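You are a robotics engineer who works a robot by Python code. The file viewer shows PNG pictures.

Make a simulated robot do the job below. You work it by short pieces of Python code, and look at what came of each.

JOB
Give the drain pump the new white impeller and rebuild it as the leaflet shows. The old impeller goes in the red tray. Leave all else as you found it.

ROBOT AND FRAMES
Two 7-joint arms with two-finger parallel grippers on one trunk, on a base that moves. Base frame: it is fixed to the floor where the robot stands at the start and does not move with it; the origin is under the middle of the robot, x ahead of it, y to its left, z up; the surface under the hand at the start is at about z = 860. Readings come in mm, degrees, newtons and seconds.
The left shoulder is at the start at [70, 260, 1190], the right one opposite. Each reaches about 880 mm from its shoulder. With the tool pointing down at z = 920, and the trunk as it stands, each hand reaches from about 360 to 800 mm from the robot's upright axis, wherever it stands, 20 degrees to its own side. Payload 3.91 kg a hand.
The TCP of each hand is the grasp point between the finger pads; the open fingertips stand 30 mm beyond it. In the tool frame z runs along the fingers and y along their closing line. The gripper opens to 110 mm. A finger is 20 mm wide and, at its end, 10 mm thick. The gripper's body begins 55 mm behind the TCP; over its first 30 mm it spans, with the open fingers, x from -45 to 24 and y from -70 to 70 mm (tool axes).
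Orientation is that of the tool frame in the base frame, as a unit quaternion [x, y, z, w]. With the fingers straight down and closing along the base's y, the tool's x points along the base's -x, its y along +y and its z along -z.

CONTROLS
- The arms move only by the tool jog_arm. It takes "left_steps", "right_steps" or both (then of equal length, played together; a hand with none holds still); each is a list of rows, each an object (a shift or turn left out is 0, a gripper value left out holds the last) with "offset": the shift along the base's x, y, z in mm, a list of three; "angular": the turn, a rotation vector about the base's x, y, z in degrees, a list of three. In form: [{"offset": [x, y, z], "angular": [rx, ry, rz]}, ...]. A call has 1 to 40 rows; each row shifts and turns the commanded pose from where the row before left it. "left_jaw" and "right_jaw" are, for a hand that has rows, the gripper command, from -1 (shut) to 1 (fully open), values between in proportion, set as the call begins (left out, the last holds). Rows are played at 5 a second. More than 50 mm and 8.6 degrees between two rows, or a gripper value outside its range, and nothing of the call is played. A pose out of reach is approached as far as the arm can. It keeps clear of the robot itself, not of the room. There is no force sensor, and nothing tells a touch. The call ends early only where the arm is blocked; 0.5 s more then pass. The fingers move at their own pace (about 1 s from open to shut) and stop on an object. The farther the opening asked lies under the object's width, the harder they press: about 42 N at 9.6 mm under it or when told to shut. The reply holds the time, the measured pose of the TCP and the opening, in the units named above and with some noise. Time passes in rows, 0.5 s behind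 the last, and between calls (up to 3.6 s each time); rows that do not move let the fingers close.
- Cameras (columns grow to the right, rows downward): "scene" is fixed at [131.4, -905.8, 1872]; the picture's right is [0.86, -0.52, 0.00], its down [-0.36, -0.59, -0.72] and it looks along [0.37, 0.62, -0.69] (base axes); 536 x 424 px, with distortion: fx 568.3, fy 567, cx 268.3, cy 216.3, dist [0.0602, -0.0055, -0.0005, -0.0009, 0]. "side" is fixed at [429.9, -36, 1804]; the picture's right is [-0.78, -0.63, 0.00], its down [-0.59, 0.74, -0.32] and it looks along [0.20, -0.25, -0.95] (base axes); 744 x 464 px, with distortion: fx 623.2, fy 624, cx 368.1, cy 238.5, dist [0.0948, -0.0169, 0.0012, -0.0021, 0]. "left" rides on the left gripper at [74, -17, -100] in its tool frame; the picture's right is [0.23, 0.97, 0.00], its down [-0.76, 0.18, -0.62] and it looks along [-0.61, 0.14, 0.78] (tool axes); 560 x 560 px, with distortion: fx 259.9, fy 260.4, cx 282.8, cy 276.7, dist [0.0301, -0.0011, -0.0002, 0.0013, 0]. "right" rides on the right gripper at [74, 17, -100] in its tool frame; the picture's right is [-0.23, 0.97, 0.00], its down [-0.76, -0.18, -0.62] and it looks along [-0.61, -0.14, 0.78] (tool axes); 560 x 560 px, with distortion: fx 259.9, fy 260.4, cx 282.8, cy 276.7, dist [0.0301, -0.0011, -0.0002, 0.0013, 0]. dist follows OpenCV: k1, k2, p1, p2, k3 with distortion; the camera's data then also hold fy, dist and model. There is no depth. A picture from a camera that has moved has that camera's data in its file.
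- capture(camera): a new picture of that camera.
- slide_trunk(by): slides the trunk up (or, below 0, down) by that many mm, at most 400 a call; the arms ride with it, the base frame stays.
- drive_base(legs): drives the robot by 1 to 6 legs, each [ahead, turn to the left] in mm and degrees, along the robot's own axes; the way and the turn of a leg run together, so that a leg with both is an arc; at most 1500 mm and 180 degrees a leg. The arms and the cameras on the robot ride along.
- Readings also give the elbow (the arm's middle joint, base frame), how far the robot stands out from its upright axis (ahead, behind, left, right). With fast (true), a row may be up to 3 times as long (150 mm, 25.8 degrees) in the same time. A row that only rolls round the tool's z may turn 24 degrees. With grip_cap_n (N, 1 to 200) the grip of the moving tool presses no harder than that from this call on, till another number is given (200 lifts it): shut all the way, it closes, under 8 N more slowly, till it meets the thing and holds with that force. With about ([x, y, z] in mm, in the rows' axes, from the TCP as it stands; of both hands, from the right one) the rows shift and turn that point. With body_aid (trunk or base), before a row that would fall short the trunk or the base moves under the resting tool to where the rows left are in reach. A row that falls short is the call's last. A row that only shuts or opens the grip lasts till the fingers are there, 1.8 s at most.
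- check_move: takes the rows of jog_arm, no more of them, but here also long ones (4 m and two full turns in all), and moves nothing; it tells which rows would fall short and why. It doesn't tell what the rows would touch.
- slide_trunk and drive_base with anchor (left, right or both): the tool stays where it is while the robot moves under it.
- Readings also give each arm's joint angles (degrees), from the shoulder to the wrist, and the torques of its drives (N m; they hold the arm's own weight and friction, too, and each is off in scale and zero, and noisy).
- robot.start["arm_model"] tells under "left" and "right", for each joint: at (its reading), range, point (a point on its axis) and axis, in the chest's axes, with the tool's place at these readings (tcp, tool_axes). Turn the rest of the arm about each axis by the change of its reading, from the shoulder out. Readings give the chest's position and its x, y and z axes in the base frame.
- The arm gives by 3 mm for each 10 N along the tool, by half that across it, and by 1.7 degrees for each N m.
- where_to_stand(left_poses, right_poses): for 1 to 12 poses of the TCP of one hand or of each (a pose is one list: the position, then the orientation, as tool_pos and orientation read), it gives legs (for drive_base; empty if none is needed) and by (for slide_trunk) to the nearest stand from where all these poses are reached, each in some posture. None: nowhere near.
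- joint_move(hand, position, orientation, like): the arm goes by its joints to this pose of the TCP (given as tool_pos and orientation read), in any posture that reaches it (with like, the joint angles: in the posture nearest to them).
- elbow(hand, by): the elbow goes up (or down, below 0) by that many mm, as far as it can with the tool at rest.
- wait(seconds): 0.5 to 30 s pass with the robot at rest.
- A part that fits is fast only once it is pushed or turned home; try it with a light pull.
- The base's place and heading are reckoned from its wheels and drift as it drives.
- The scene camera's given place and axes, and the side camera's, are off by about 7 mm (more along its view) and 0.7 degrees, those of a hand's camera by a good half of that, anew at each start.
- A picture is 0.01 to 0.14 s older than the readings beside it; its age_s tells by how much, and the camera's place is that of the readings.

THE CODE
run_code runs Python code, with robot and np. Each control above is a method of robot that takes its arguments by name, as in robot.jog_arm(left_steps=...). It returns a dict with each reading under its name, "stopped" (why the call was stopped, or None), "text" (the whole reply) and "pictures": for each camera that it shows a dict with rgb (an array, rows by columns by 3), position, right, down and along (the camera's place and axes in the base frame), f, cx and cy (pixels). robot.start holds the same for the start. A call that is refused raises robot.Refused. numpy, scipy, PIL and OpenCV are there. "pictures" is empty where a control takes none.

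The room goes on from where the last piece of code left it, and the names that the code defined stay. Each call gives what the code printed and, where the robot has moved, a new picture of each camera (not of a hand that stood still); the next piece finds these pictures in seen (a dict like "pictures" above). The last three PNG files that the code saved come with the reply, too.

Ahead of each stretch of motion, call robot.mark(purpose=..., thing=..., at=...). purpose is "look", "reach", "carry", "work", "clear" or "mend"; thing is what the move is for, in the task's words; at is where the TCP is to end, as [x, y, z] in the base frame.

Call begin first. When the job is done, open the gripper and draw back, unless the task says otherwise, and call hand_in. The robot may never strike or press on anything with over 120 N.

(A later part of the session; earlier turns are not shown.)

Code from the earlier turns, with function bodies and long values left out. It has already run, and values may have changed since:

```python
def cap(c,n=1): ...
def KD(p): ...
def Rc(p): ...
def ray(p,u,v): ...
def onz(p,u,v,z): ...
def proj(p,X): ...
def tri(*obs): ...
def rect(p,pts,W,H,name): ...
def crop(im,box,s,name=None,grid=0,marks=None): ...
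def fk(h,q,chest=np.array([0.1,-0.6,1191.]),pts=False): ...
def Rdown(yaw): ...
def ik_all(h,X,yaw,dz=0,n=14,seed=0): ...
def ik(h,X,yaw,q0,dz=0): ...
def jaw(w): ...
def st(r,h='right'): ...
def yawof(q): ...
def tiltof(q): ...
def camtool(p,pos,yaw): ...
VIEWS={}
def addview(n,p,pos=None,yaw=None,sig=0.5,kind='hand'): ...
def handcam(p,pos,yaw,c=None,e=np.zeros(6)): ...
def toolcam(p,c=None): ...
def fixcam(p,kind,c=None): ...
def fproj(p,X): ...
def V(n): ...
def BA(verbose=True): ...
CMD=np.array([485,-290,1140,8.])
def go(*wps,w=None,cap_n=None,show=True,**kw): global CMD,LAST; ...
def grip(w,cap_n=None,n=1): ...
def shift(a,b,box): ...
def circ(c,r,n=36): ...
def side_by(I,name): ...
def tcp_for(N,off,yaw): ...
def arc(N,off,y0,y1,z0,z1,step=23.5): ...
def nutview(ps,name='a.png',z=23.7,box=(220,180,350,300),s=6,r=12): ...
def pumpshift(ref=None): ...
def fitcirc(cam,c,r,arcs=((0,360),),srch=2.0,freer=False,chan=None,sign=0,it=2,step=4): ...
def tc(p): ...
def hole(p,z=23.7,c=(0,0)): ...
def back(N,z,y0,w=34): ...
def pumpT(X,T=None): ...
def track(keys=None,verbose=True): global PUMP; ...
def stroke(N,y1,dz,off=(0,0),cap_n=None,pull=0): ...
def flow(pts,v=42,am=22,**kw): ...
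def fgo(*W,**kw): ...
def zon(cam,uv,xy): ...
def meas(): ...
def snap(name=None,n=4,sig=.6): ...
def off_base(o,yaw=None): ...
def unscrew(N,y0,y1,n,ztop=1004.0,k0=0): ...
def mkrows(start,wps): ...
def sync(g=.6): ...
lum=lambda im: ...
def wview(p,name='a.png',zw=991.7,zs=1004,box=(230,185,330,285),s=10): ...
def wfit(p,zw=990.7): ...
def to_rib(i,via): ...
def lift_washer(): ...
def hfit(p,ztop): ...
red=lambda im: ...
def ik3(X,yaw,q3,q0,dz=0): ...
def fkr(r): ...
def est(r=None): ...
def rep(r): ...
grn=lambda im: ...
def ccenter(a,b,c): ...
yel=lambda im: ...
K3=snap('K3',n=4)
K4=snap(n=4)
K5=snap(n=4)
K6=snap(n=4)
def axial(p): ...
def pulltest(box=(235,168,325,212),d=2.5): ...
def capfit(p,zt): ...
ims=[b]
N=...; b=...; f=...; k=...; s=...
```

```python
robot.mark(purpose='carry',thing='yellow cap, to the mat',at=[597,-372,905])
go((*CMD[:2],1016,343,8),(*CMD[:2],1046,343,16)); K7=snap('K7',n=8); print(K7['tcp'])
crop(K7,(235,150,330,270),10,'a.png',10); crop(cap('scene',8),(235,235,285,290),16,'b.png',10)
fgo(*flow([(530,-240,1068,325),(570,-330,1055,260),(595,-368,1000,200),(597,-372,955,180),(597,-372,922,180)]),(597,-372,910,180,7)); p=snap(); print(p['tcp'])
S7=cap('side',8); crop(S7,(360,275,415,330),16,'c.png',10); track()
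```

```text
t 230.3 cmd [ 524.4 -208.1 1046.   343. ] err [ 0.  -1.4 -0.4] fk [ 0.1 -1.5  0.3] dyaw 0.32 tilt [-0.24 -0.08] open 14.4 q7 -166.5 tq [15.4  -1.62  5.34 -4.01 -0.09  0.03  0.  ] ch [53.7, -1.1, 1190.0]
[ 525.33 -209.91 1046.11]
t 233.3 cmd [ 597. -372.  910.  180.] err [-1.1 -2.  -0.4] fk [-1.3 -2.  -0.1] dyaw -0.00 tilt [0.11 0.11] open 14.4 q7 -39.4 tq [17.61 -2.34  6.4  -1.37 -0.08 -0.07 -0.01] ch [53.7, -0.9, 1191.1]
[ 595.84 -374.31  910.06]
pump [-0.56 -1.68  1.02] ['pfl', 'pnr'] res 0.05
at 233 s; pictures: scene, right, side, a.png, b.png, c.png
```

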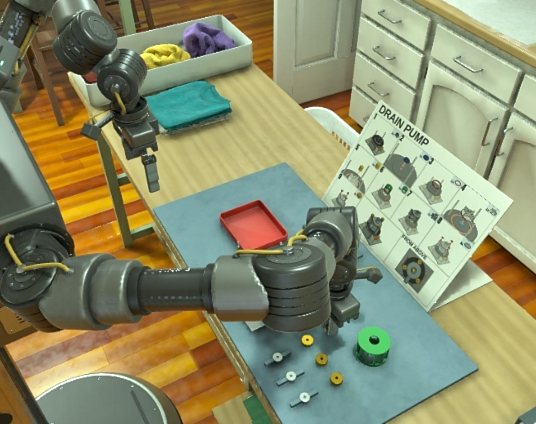

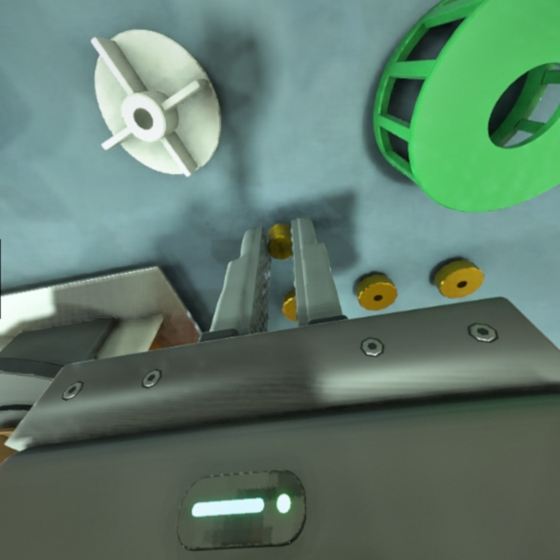

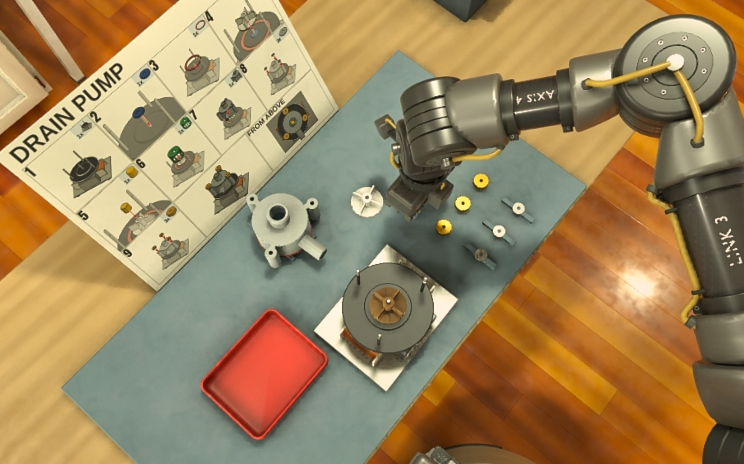

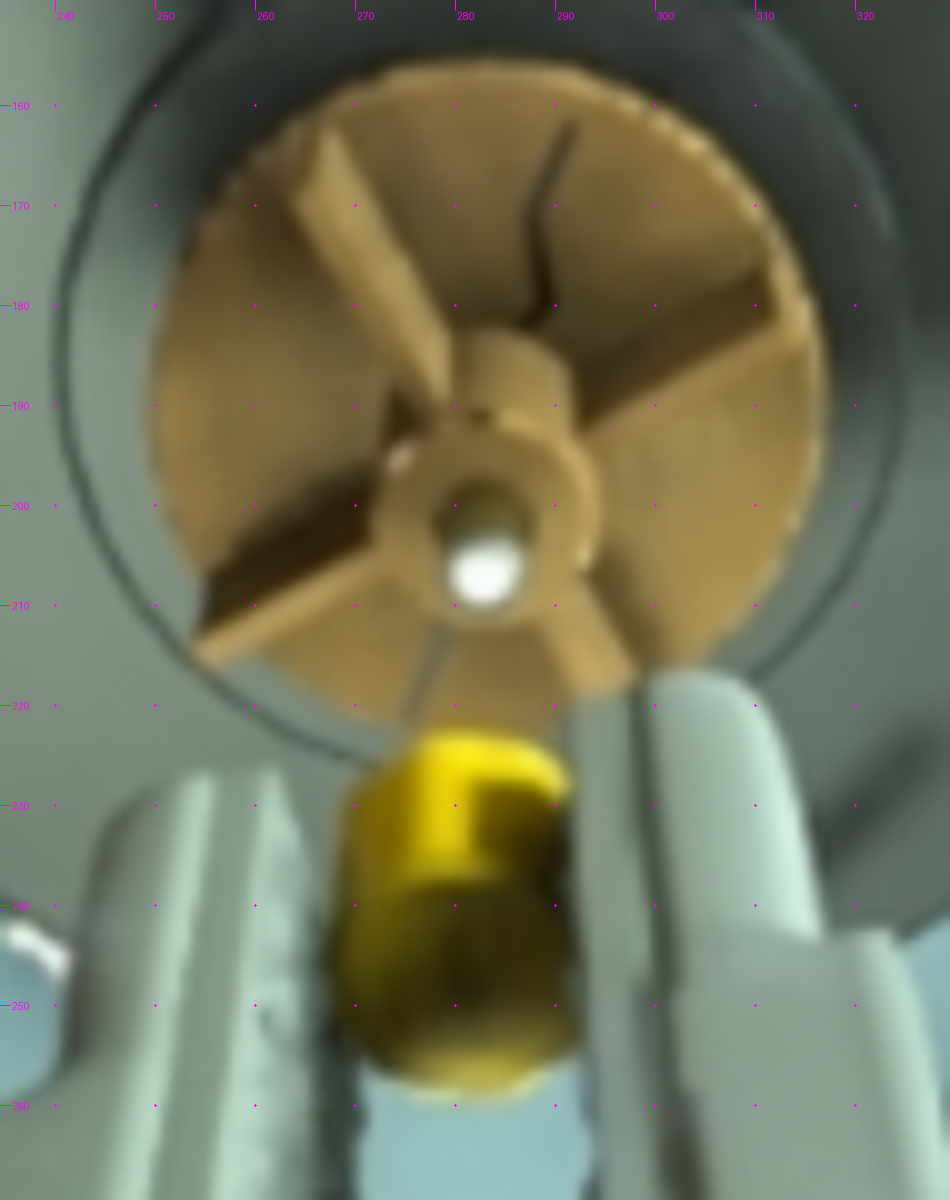

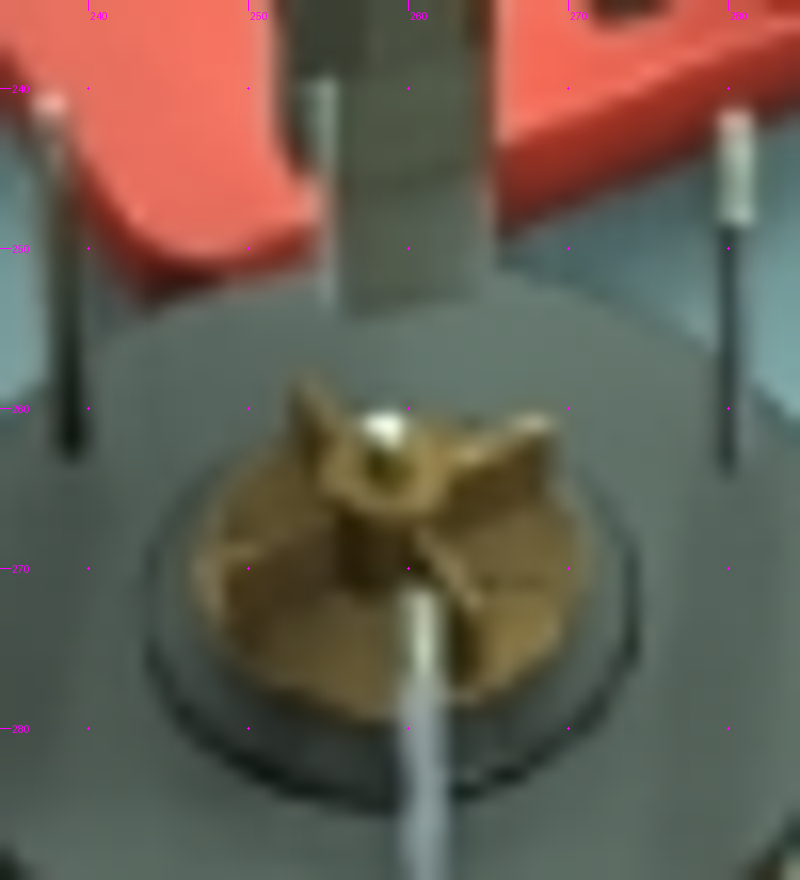

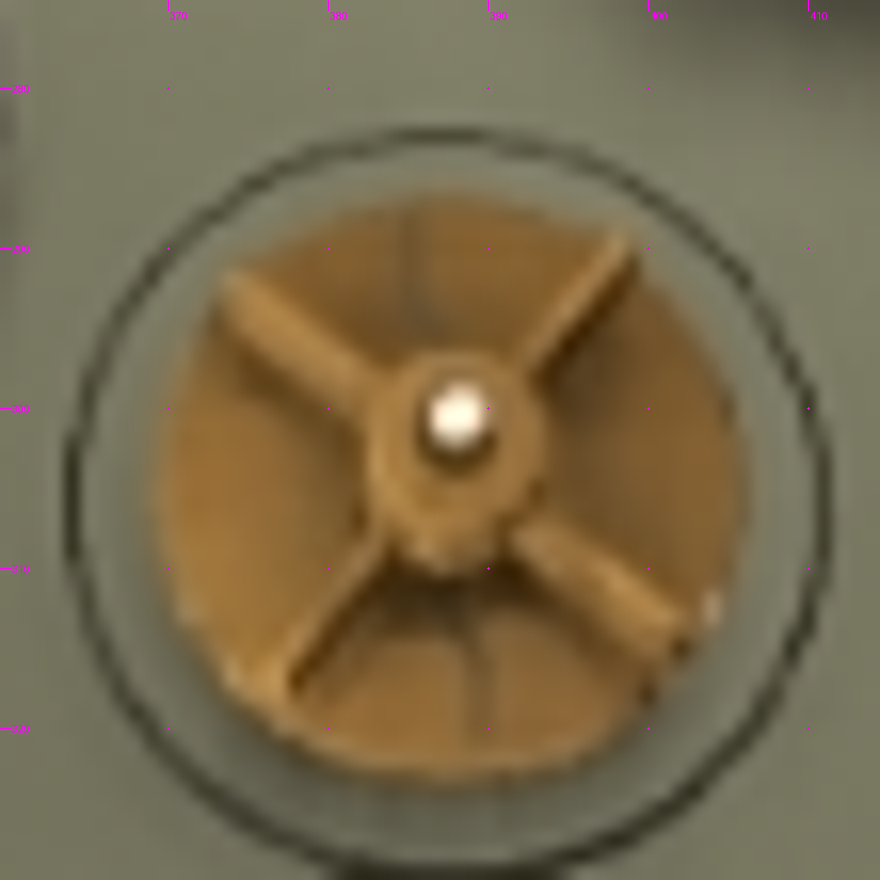

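```python
K8=p; addview('K8',cap('right',8),p['tcp'],p['yaw'])
go((597,-372,904.3,180,3)); Ka=snap(n=4)
robot.mark(purpose='clear',thing='yellow cap',at=[597,-372,945])
grip(30); Kb=snap(n=6); print(Ka['tcp'],Kb['tcp']); KPARK=(Kb['tcp'].copy(),CMD.copy())
side_by([crop(q,(245,205,315,275),10,None,10) for q in (Ka,Kb)],'b.png')
PCEN=np.array([524.8,-207.6])
robot.mark(purpose='reach',thing='old impeller',at=[*PCEN,976])
go((597,-372,940,180,20),show=False)
go(*flow([(590,-355,1030,180),(545,-255,1072,179.5),(PCEN[0]+1,PCEN[1]-3,1060,179),(*PCEN,1025,179)],am=8.3),(*PCEN,1008,179,9),w=66)
I1=snap('I1',n=6); print(I1['tcp'])
print(fitcirc(I1,[*PCEN,946],26,((-80,-15),(15,80)),srch=3,it=3,chan=red,sign=-1),fitcirc(I1,[*PCEN,975],2.6,srch=2,it=3,chan=lum,freer=True))
crop(I1,(215,160,345,290),9,'a.png',10,marks=fproj(I1,np.r_[circ([*PCEN,975],3,12),circ([*PCEN,967],8,12),circ([*PCEN,961.5],25,4)]))
```

```text
t 234.2 cmd [ 597.  -372.   904.3  180. ] err [-1.   0.3 -0.7] fk [-1.4 -0.4 -0.6] dyaw 0.11 tilt [0.11 0.11] open 14.4 q7 -39.4 tq [16.88 -1.8   6.1  -1.74  0.14 -0.18  0.1 ] ch [53.8, -0.7, 1191.1]
t 235.2 cmd [ 597.  -372.   904.3  180. ] err [-0.8  0.  -0.4] fk [-1.2 -1.2 -0.6] dyaw 0.11 tilt [0.11 0.11] open 30.6 q7 -39.5 tq [16.79 -2.66  6.16 -1.18 -0.01 -0.14  0.05] ch [53.8, -0.8, 1191.1]
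[ 596.41 -371.99  903.52] [ 596.59 -372.5   903.78]
t 238.7 cmd [ 524.8 -207.6 1008.   179. ] err [-0.6  0.3 -0.1] fk [-1.2 -0.1 -0.6] dyaw 0.43 tilt [ 0.11 -0.  ] open 66.3 q7 -2.9 tq [16.55 -0.5   5.72 -2.31 -0.01 -0.04  0.  ] ch [53.2, -0.5, 1189.7]
[ 524.2  -207.26 1008.16]
(array([ 525.77, -207.84,  946.  ]), 26.0, 0.07, 34) (array([ 525.98, -208.09,  975.  ]), 3.12, 0.15, 90)
at 239 s; pictures: scene, right, side, b.png, a.png
```

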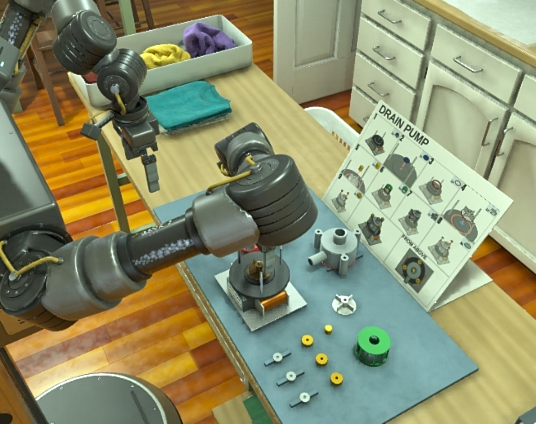

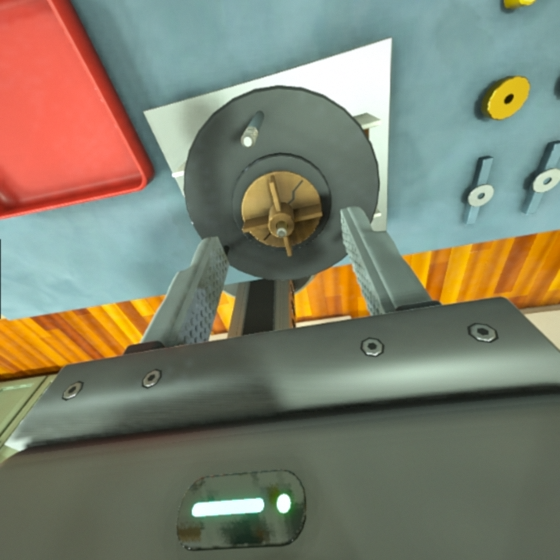

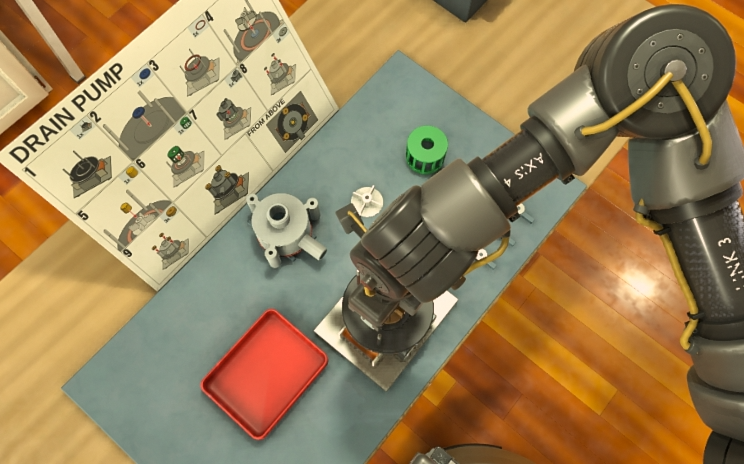

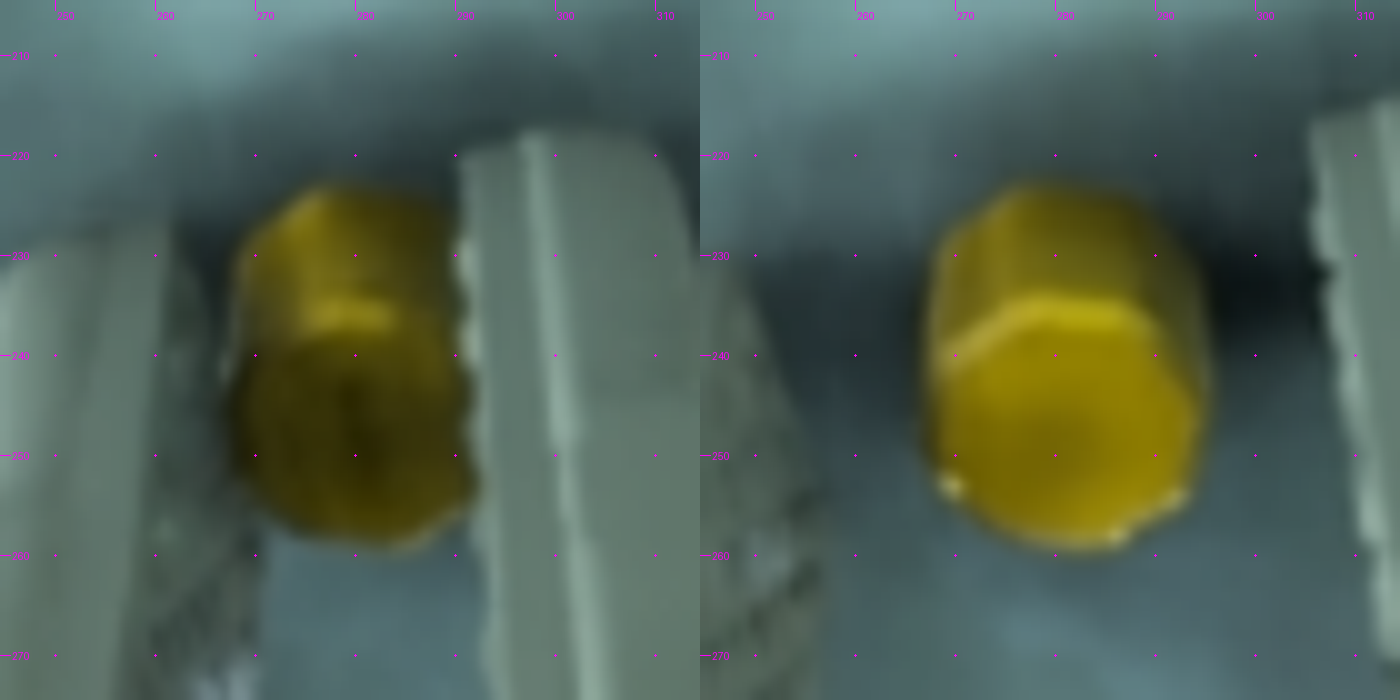

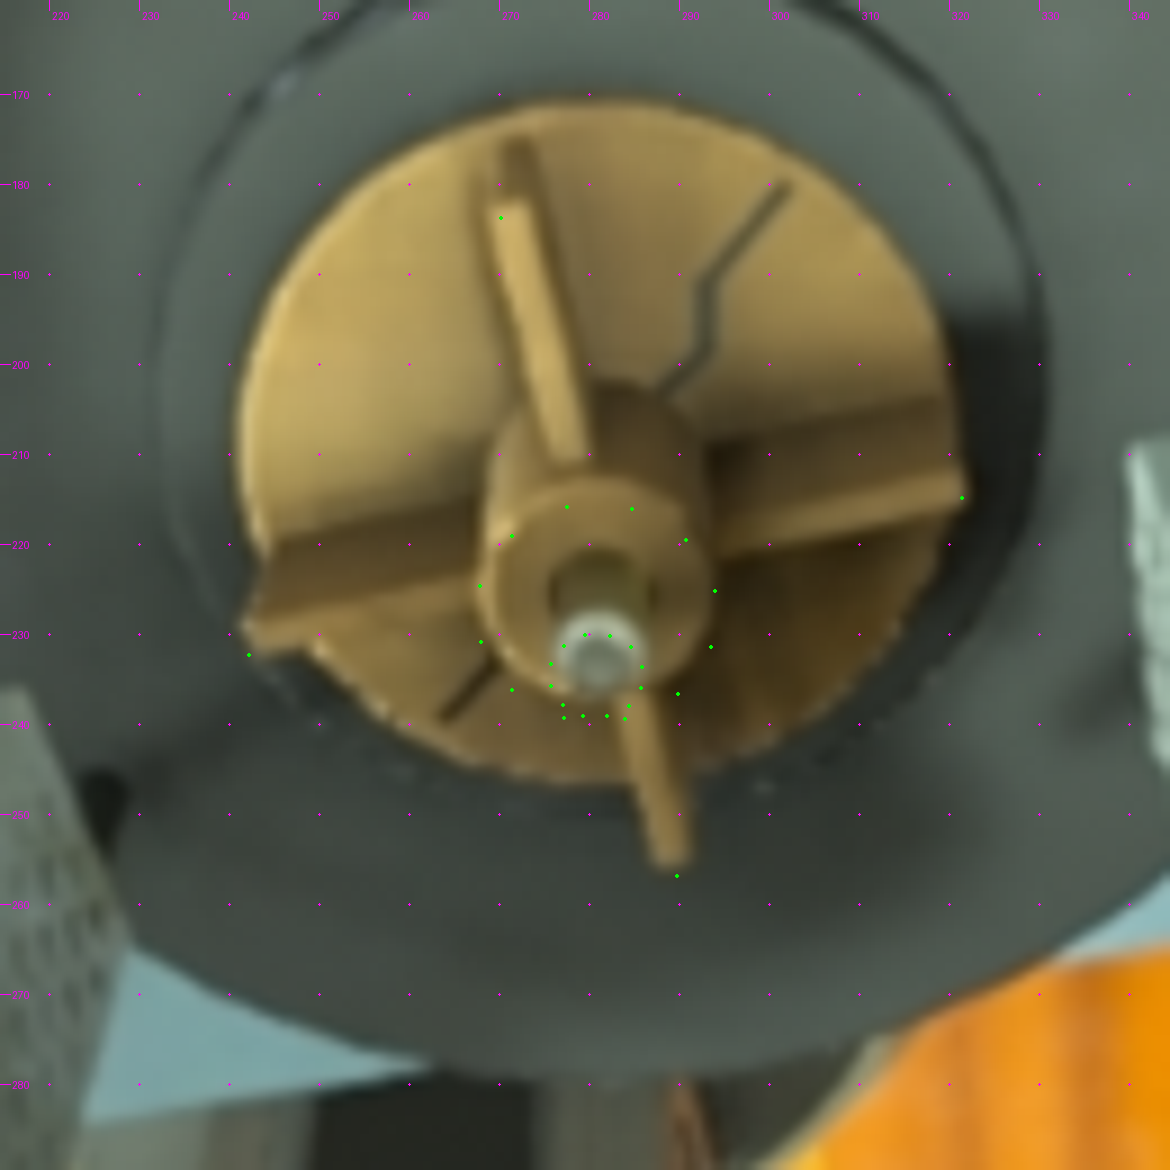

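```python
print('shaft',tri((V('K7'),282.8,207),(I1,281,232.7)),'hub',tri((V('K7'),283,201.3),(I1,281,225)))
xy=CMD[:2]+[1.0,-.4]
go((*xy,990,179,18),(*xy,979,179,11),w=62); I2=snap('I2',n=4); z=I2['tcp'][2]
f=fitcirc(tc(I2),[0,0,z-967],8,((20,160),(200,340)),srch=2,it=3); g=fitcirc(tc(I2),[0,0,z-946],26,((-60,-15),(15,60)),srch=3,it=3,chan=red,sign=-1); print(I2['tcp'],f,g)
if abs(g[0][1])>.5: go((*(CMD[:2]+off_base([0,g[0][1]])),CMD[2],179),w=57,show=False)
grip(0,cap_n=20); I3=snap('I3',n=6); print(I3['tcp'])
robot.mark(purpose='carry',thing='old impeller, to the red tray',at=[615,-35,915])
go((*CMD[:2],CMD[2]+6,179,3)); I4=snap('I4',n=6); print(I4['tcp'])
side_by([crop(q,(215,170,345,300),6,None,10) for q in (I3,I4)],'a.png'); crop(cap('scene',8),(235,235,285,290),16,'b.png',10)
```

```text
shaft (array([ 525.55, -208.15,  974.34]), [np.float64(0.2229571945552035), np.float64(0.22295719455532043)]) hub (array([ 525.5 , -208.02,  964.68]), [np.float64(0.14797799326666122), np.float64(0.14797799326670552)])
t 239.7 cmd [ 525.8 -208.   979.   179. ] err [-0.3 -0.4 -1.5] fk [-1.3  0.5 -0.7] dyaw 0.31 tilt [ 0.11 -0.  ] open 62.7 q7 -2.8 tq [16.37 -0.23  5.79 -1.54  0.02 -0.13  0.03] ch [53.1, -0.4, 1189.7]
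[ 525.06 -207.46  978.28] (array([ 2.65,  1.1 , 11.28]), 8.0, 0.13, 70) (array([ 1.14,  0.78, 32.28]), 26.0, 0.03, 24)
t 241.3 cmd [ 525.8 -208.8  979.   179. ] err [ 0.3  0.2 -0.4] fk [-1.  -0.  -0.7] dyaw 0.31 tilt [0.12 0.23] open 49.1 q7 -3.2 tq [16.15 -0.7   6.18 -1.96 -0.19 -0.1   0.03] ch [52.8, -0.2, 1189.7]
[ 525.62 -208.18  978.51]
t 242.1 cmd [ 525.8 -208.8  985.   179. ] err [ 0.5  1.2 -0.4] fk [-1.7  0.3 -1.3] dyaw 0.20 tilt [0.23 0.23] open 48.9 q7 -3.0 tq [16.12 -1.04  5.32 -1.33 -0.87  0.16 -0.03] ch [52.9, -0.0, 1189.6]
[ 525.65 -208.03  984.45]
at 242 s; pictures: scene, right, side, a.png, b.png
```

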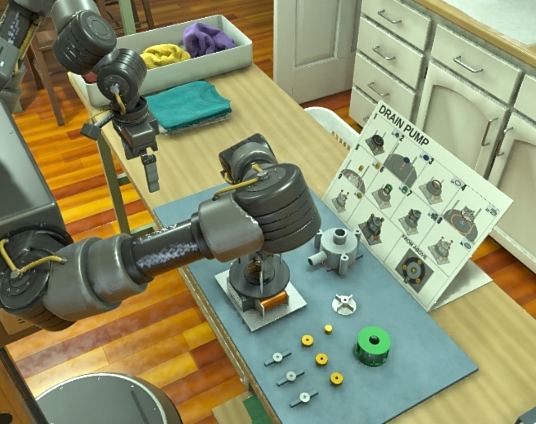

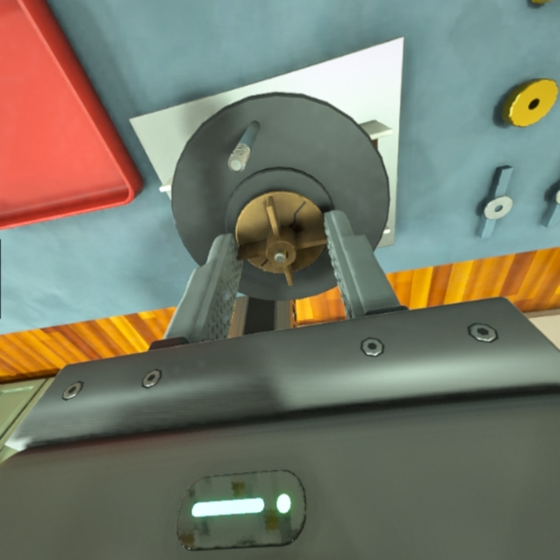

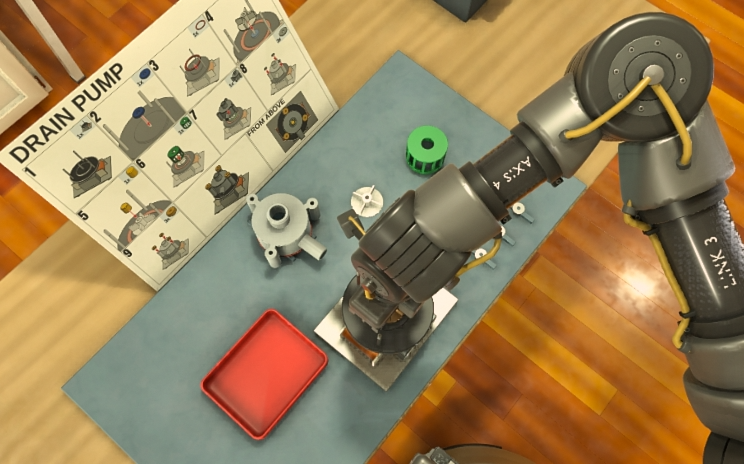

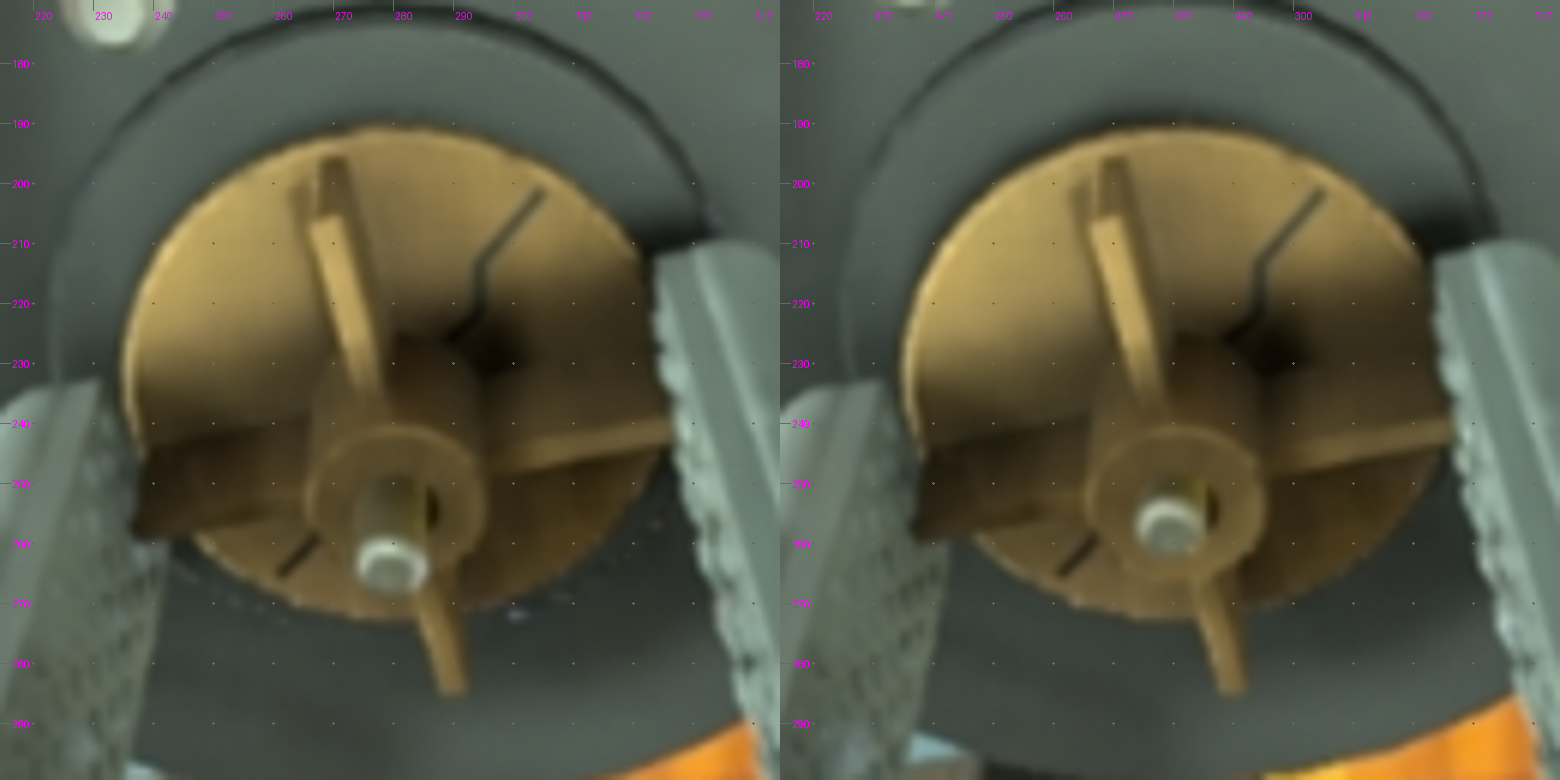

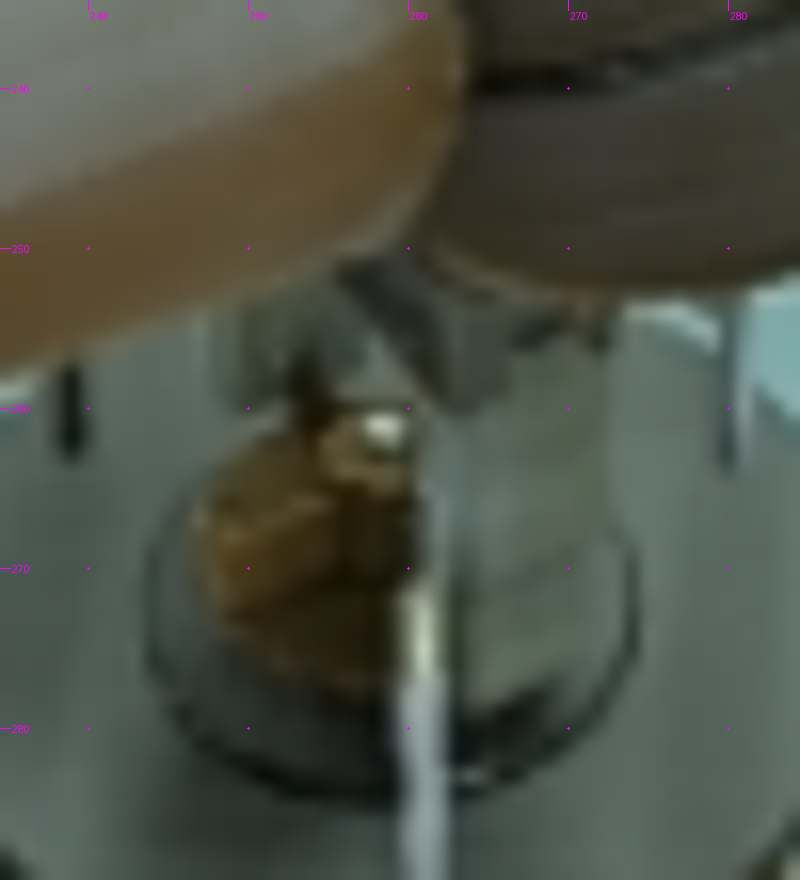

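```python
go((*CMD[:2],1006,179,11)); I5=snap('I5',n=6); print(I5['tcp'])
go((*CMD[:2],1052,179,24)); I6=snap('I6',n=8); print(I6['tcp'])
side_by([crop(q,(215,140,345,290),6,None,10) for q in (I5,I6)],'a.png'); crop(cap('scene',8),(235,235,285,290),16,'b.png',10)
```

```text
t 242.8 cmd [ 525.8 -208.8 1006.   179. ] err [-0.4  0.2 -0.8] fk [-1.4 -0.1 -0.2] dyaw 0.20 tilt [0.12 0.11] open 48.9 q7 -3.1 tq [16.07 -1.02  5.45 -1.83 -0.17  0.04  0.01] ch [52.4, 0.0, 1191.4]
[ 525.47 -208.81 1006.03]
t 243.7 cmd [ 525.8 -208.8 1052.   179. ] err [ 0.3 -1.5  1.2] fk [-0.9  0.2  1.2] dyaw 0.31 tilt [0.12 0.11] open 48.9 q7 -4.2 tq [15.43 -2.01  5.75 -3.46 -0.01 -0.03 -0.07] ch [52.9, 0.1, 1191.3]
[ 525.74 -209.07 1052.98]
at 244 s; pictures: scene, right, side, a.png, b.png
```

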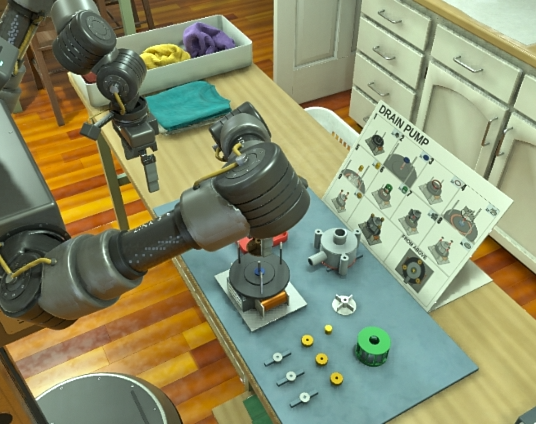

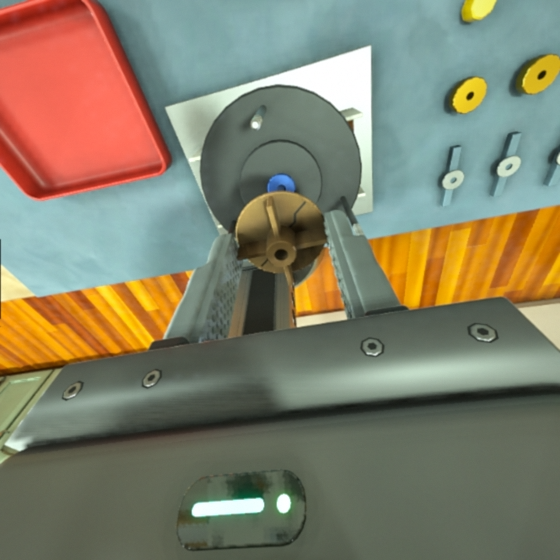

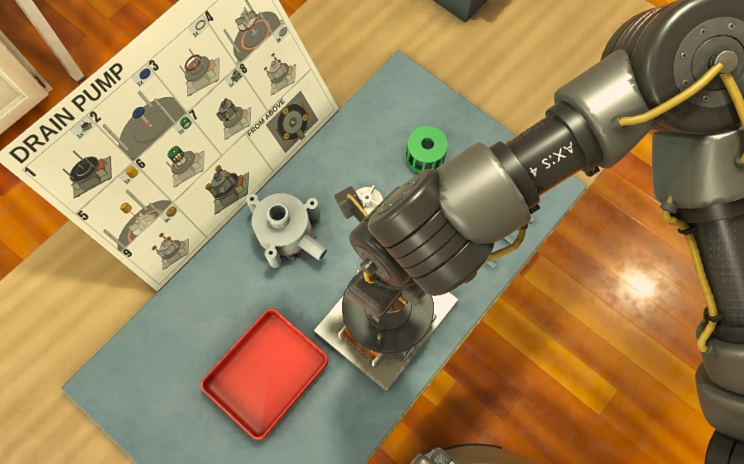

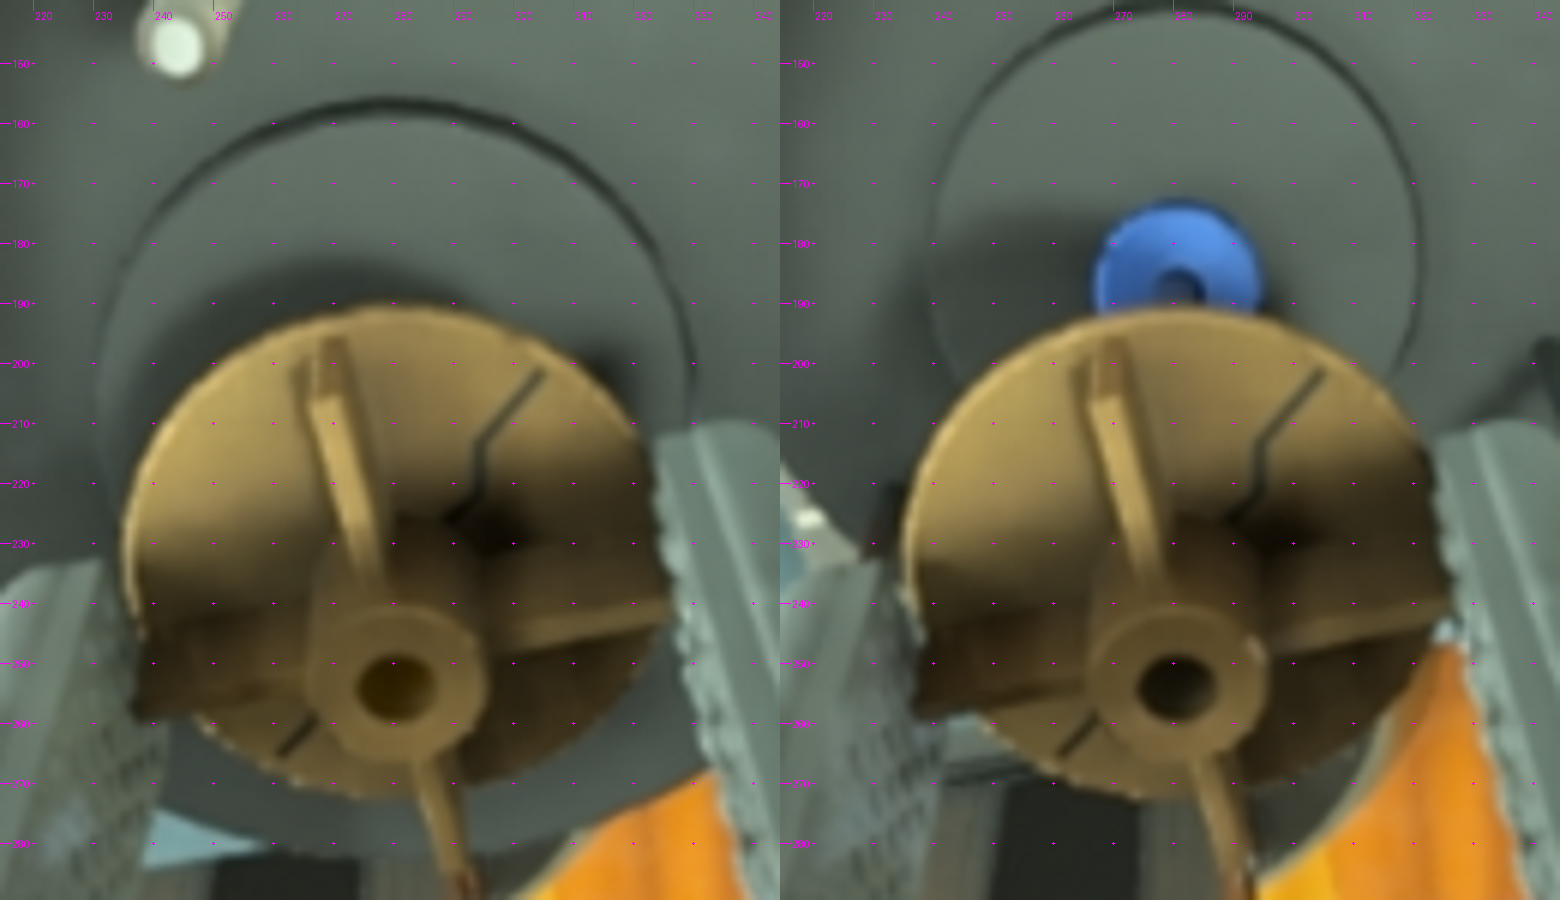

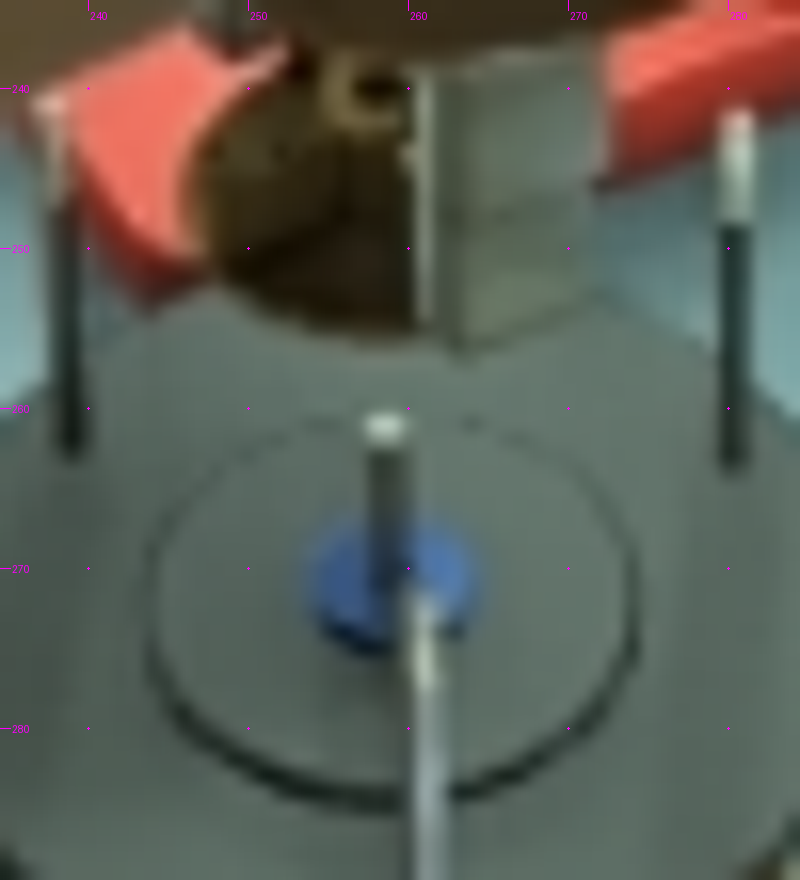

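```python
Sx=fixcam(S7,'side'); print([onz(Sx,*uv,893).round() for uv in [(272,309),(328,359),(259,440),(200,386)]])
W=flow([(545,-170,1060,179),(598,-70,1030,179),(610,-42,965,179),(610,-40,925,179)],v=40,am=8.3)+[(610,-40,910,179,8)]
print(robot.check_move(right_steps=mkrows(CMD,W)[0])['text'])
go(*W); Ta=snap(n=4); print(Ta['tcp'],est())
crop(cap('scene',6),(205,180,305,280),10,'b.png',10)
K8=V('K8'); crop(K8,(80,15,235,190),7,'a.png',10)
```

```text
[array([ 660., -106.,  893.]), array([ 548., -102.,  893.]), array([552.,  41., 893.]), array([665.,  39., 893.])]
every row is in reach
t 246.2 cmd [610. -40. 910. 179.] err [-2.1 -1.4  0.5] fk [-1.5 -1.   1. ] dyaw 0.20 tilt [0.12 0.11] open 48.9 q7 -6.2 tq [19.35  2.16  5.79 -2.54 -0.07 -0.03 -0.01] ch [52.8, 0.0, 1191.6]
[608.68 -40.71 910.59] [[-2.1  -1.4   0.5 ]
 [-1.47 -1.03  0.97]
 [-0.39  0.29  0.3 ]]
at 246 s; pictures: scene, right, side, b.png, a.png
```

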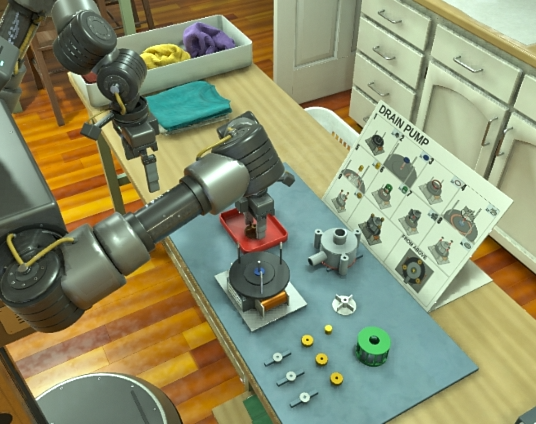

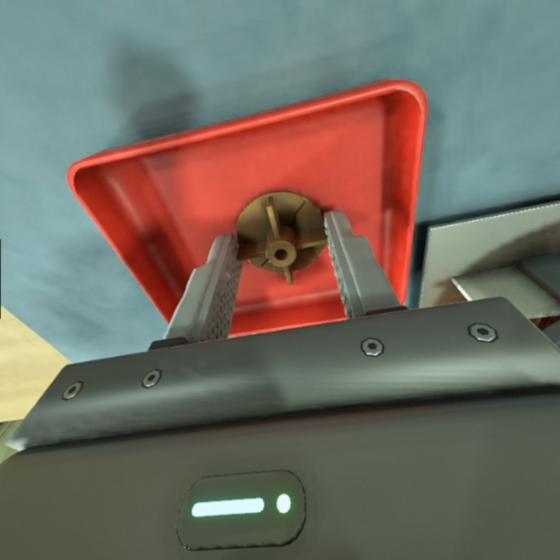

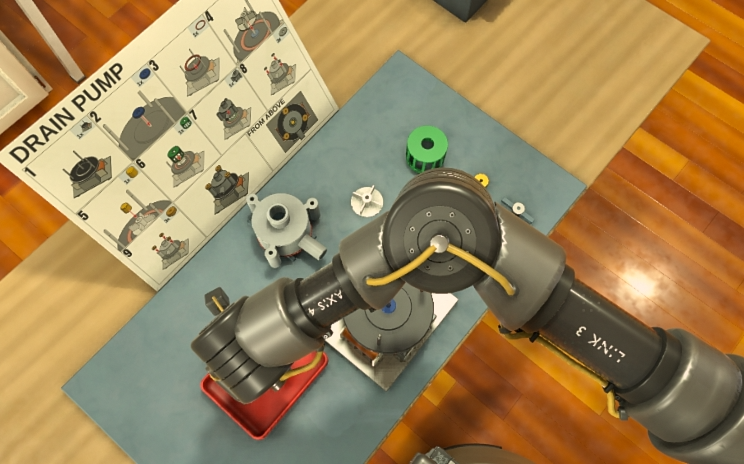

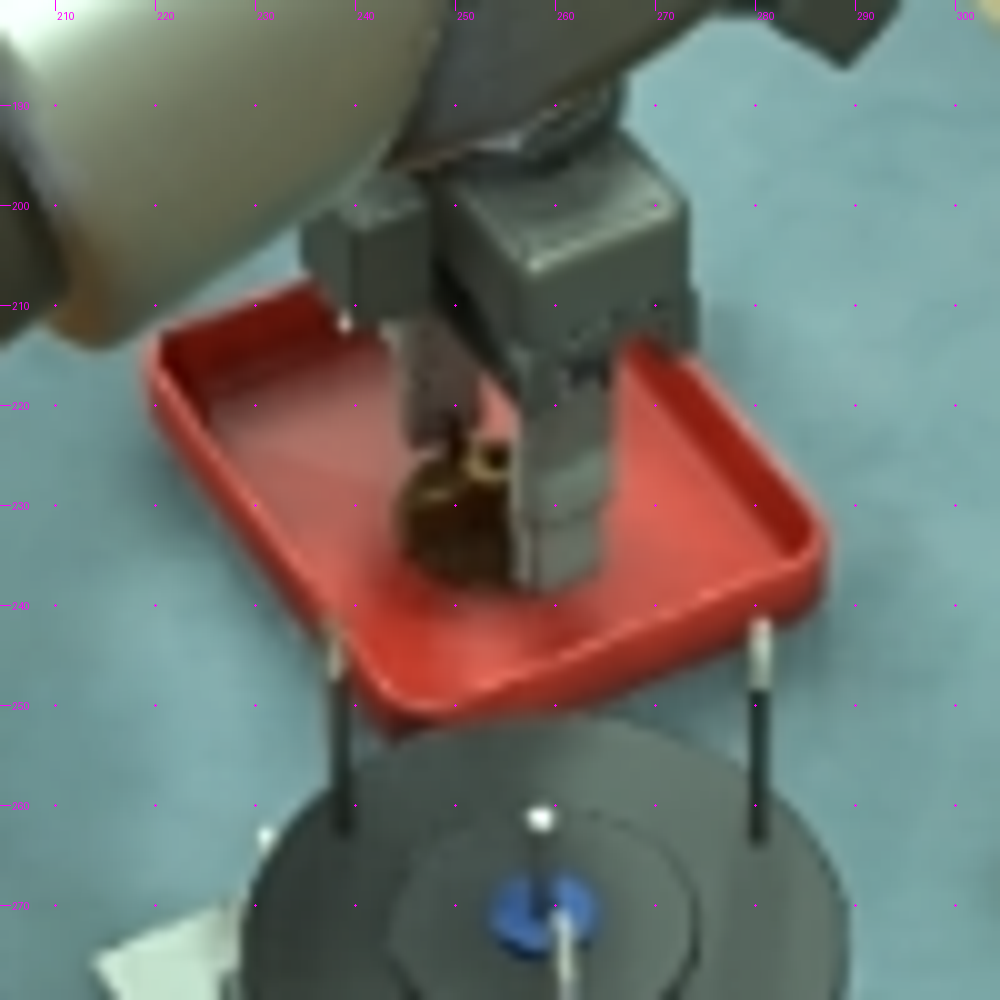

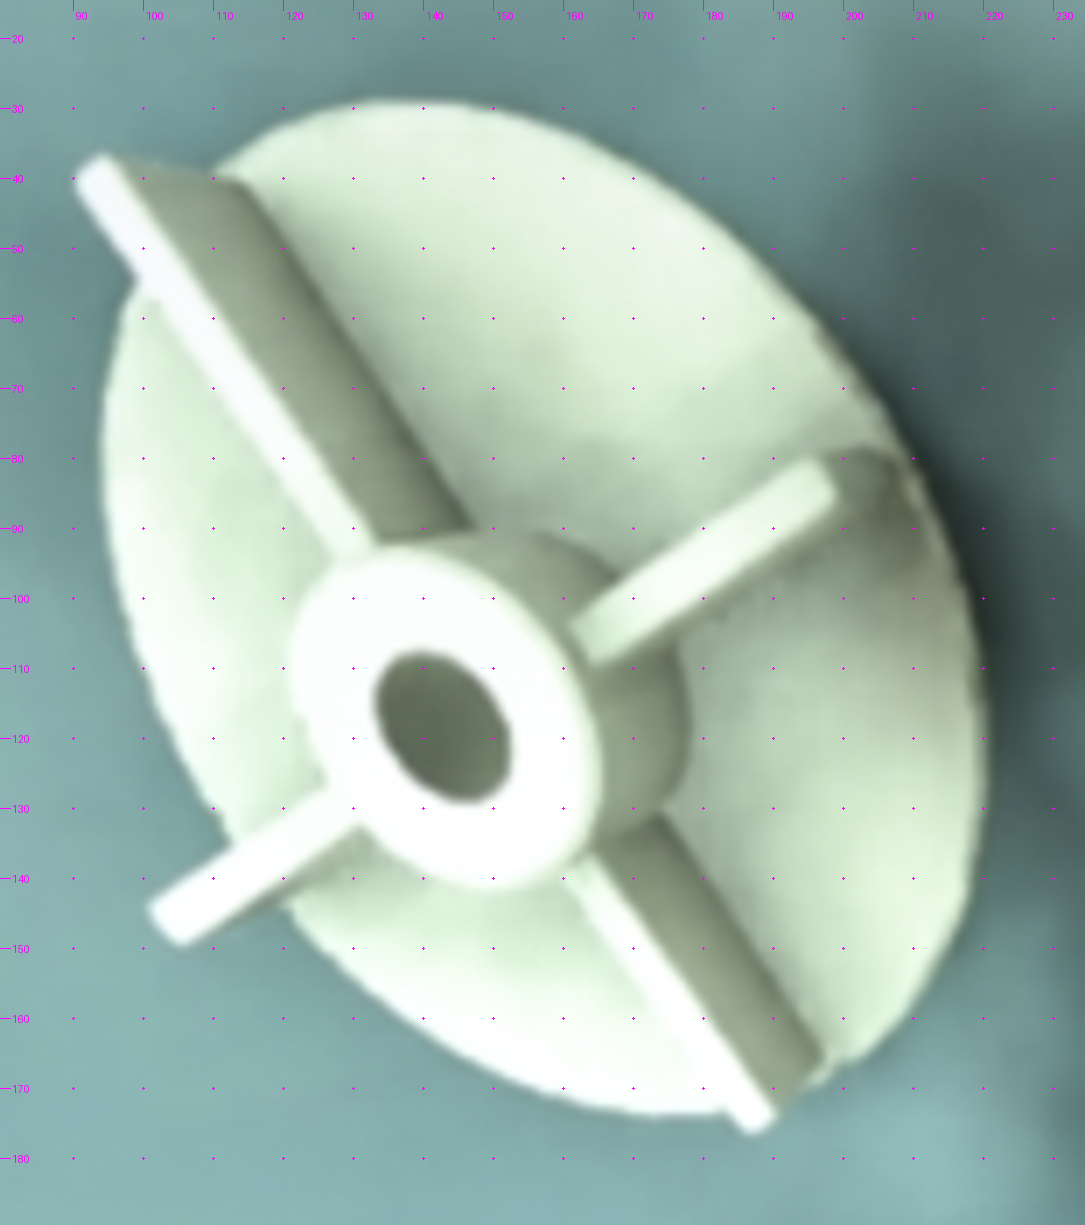

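```python
import inspect
S=cap('side',3); Sc=cap('scene',2); T0=snap('T0')
crop(S,(0,0,744,464),1.7,'a.png'); crop(T0,(0,0,560,560),1.6,'b.png'); 
k=V('K8'); crop(k,(40,0,260,220),4,'c.png',grid=20)
print(k['position'], VIEWS['K8']['pos'], VIEWS['K8']['yaw'])
for a,b in [((92.5,38.5),(187.5,174.5)),((197,82.5),(103.5,147))]:
    A=onz(k,*a,889);B=onz(k,*b,889); print(A,B,(A+B)/2,np.linalg.norm(A-B),np.degrees(np.arctan2(*(B-A)[[1,0]])))
print(onz(k,143,118.3,892))
```

```text
[ 667.92 -391.95 1009.06] [ 595.84 -374.31  910.06] 179.99988540844097
[ 688.64 -331.47  889.  ] [ 641.66 -342.5   889.  ] [ 665.15 -336.98  889.  ] 48.258751434994956 -166.78622787350216
[ 670.72 -360.53  889.  ] [ 659.25 -313.54  889.  ] [ 664.98 -337.03  889.  ] 48.37227363066373 103.72036378615843
[ 665.04 -336.54  892.  ]
at 246 s; pictures: a.png, b.png, c.png
```

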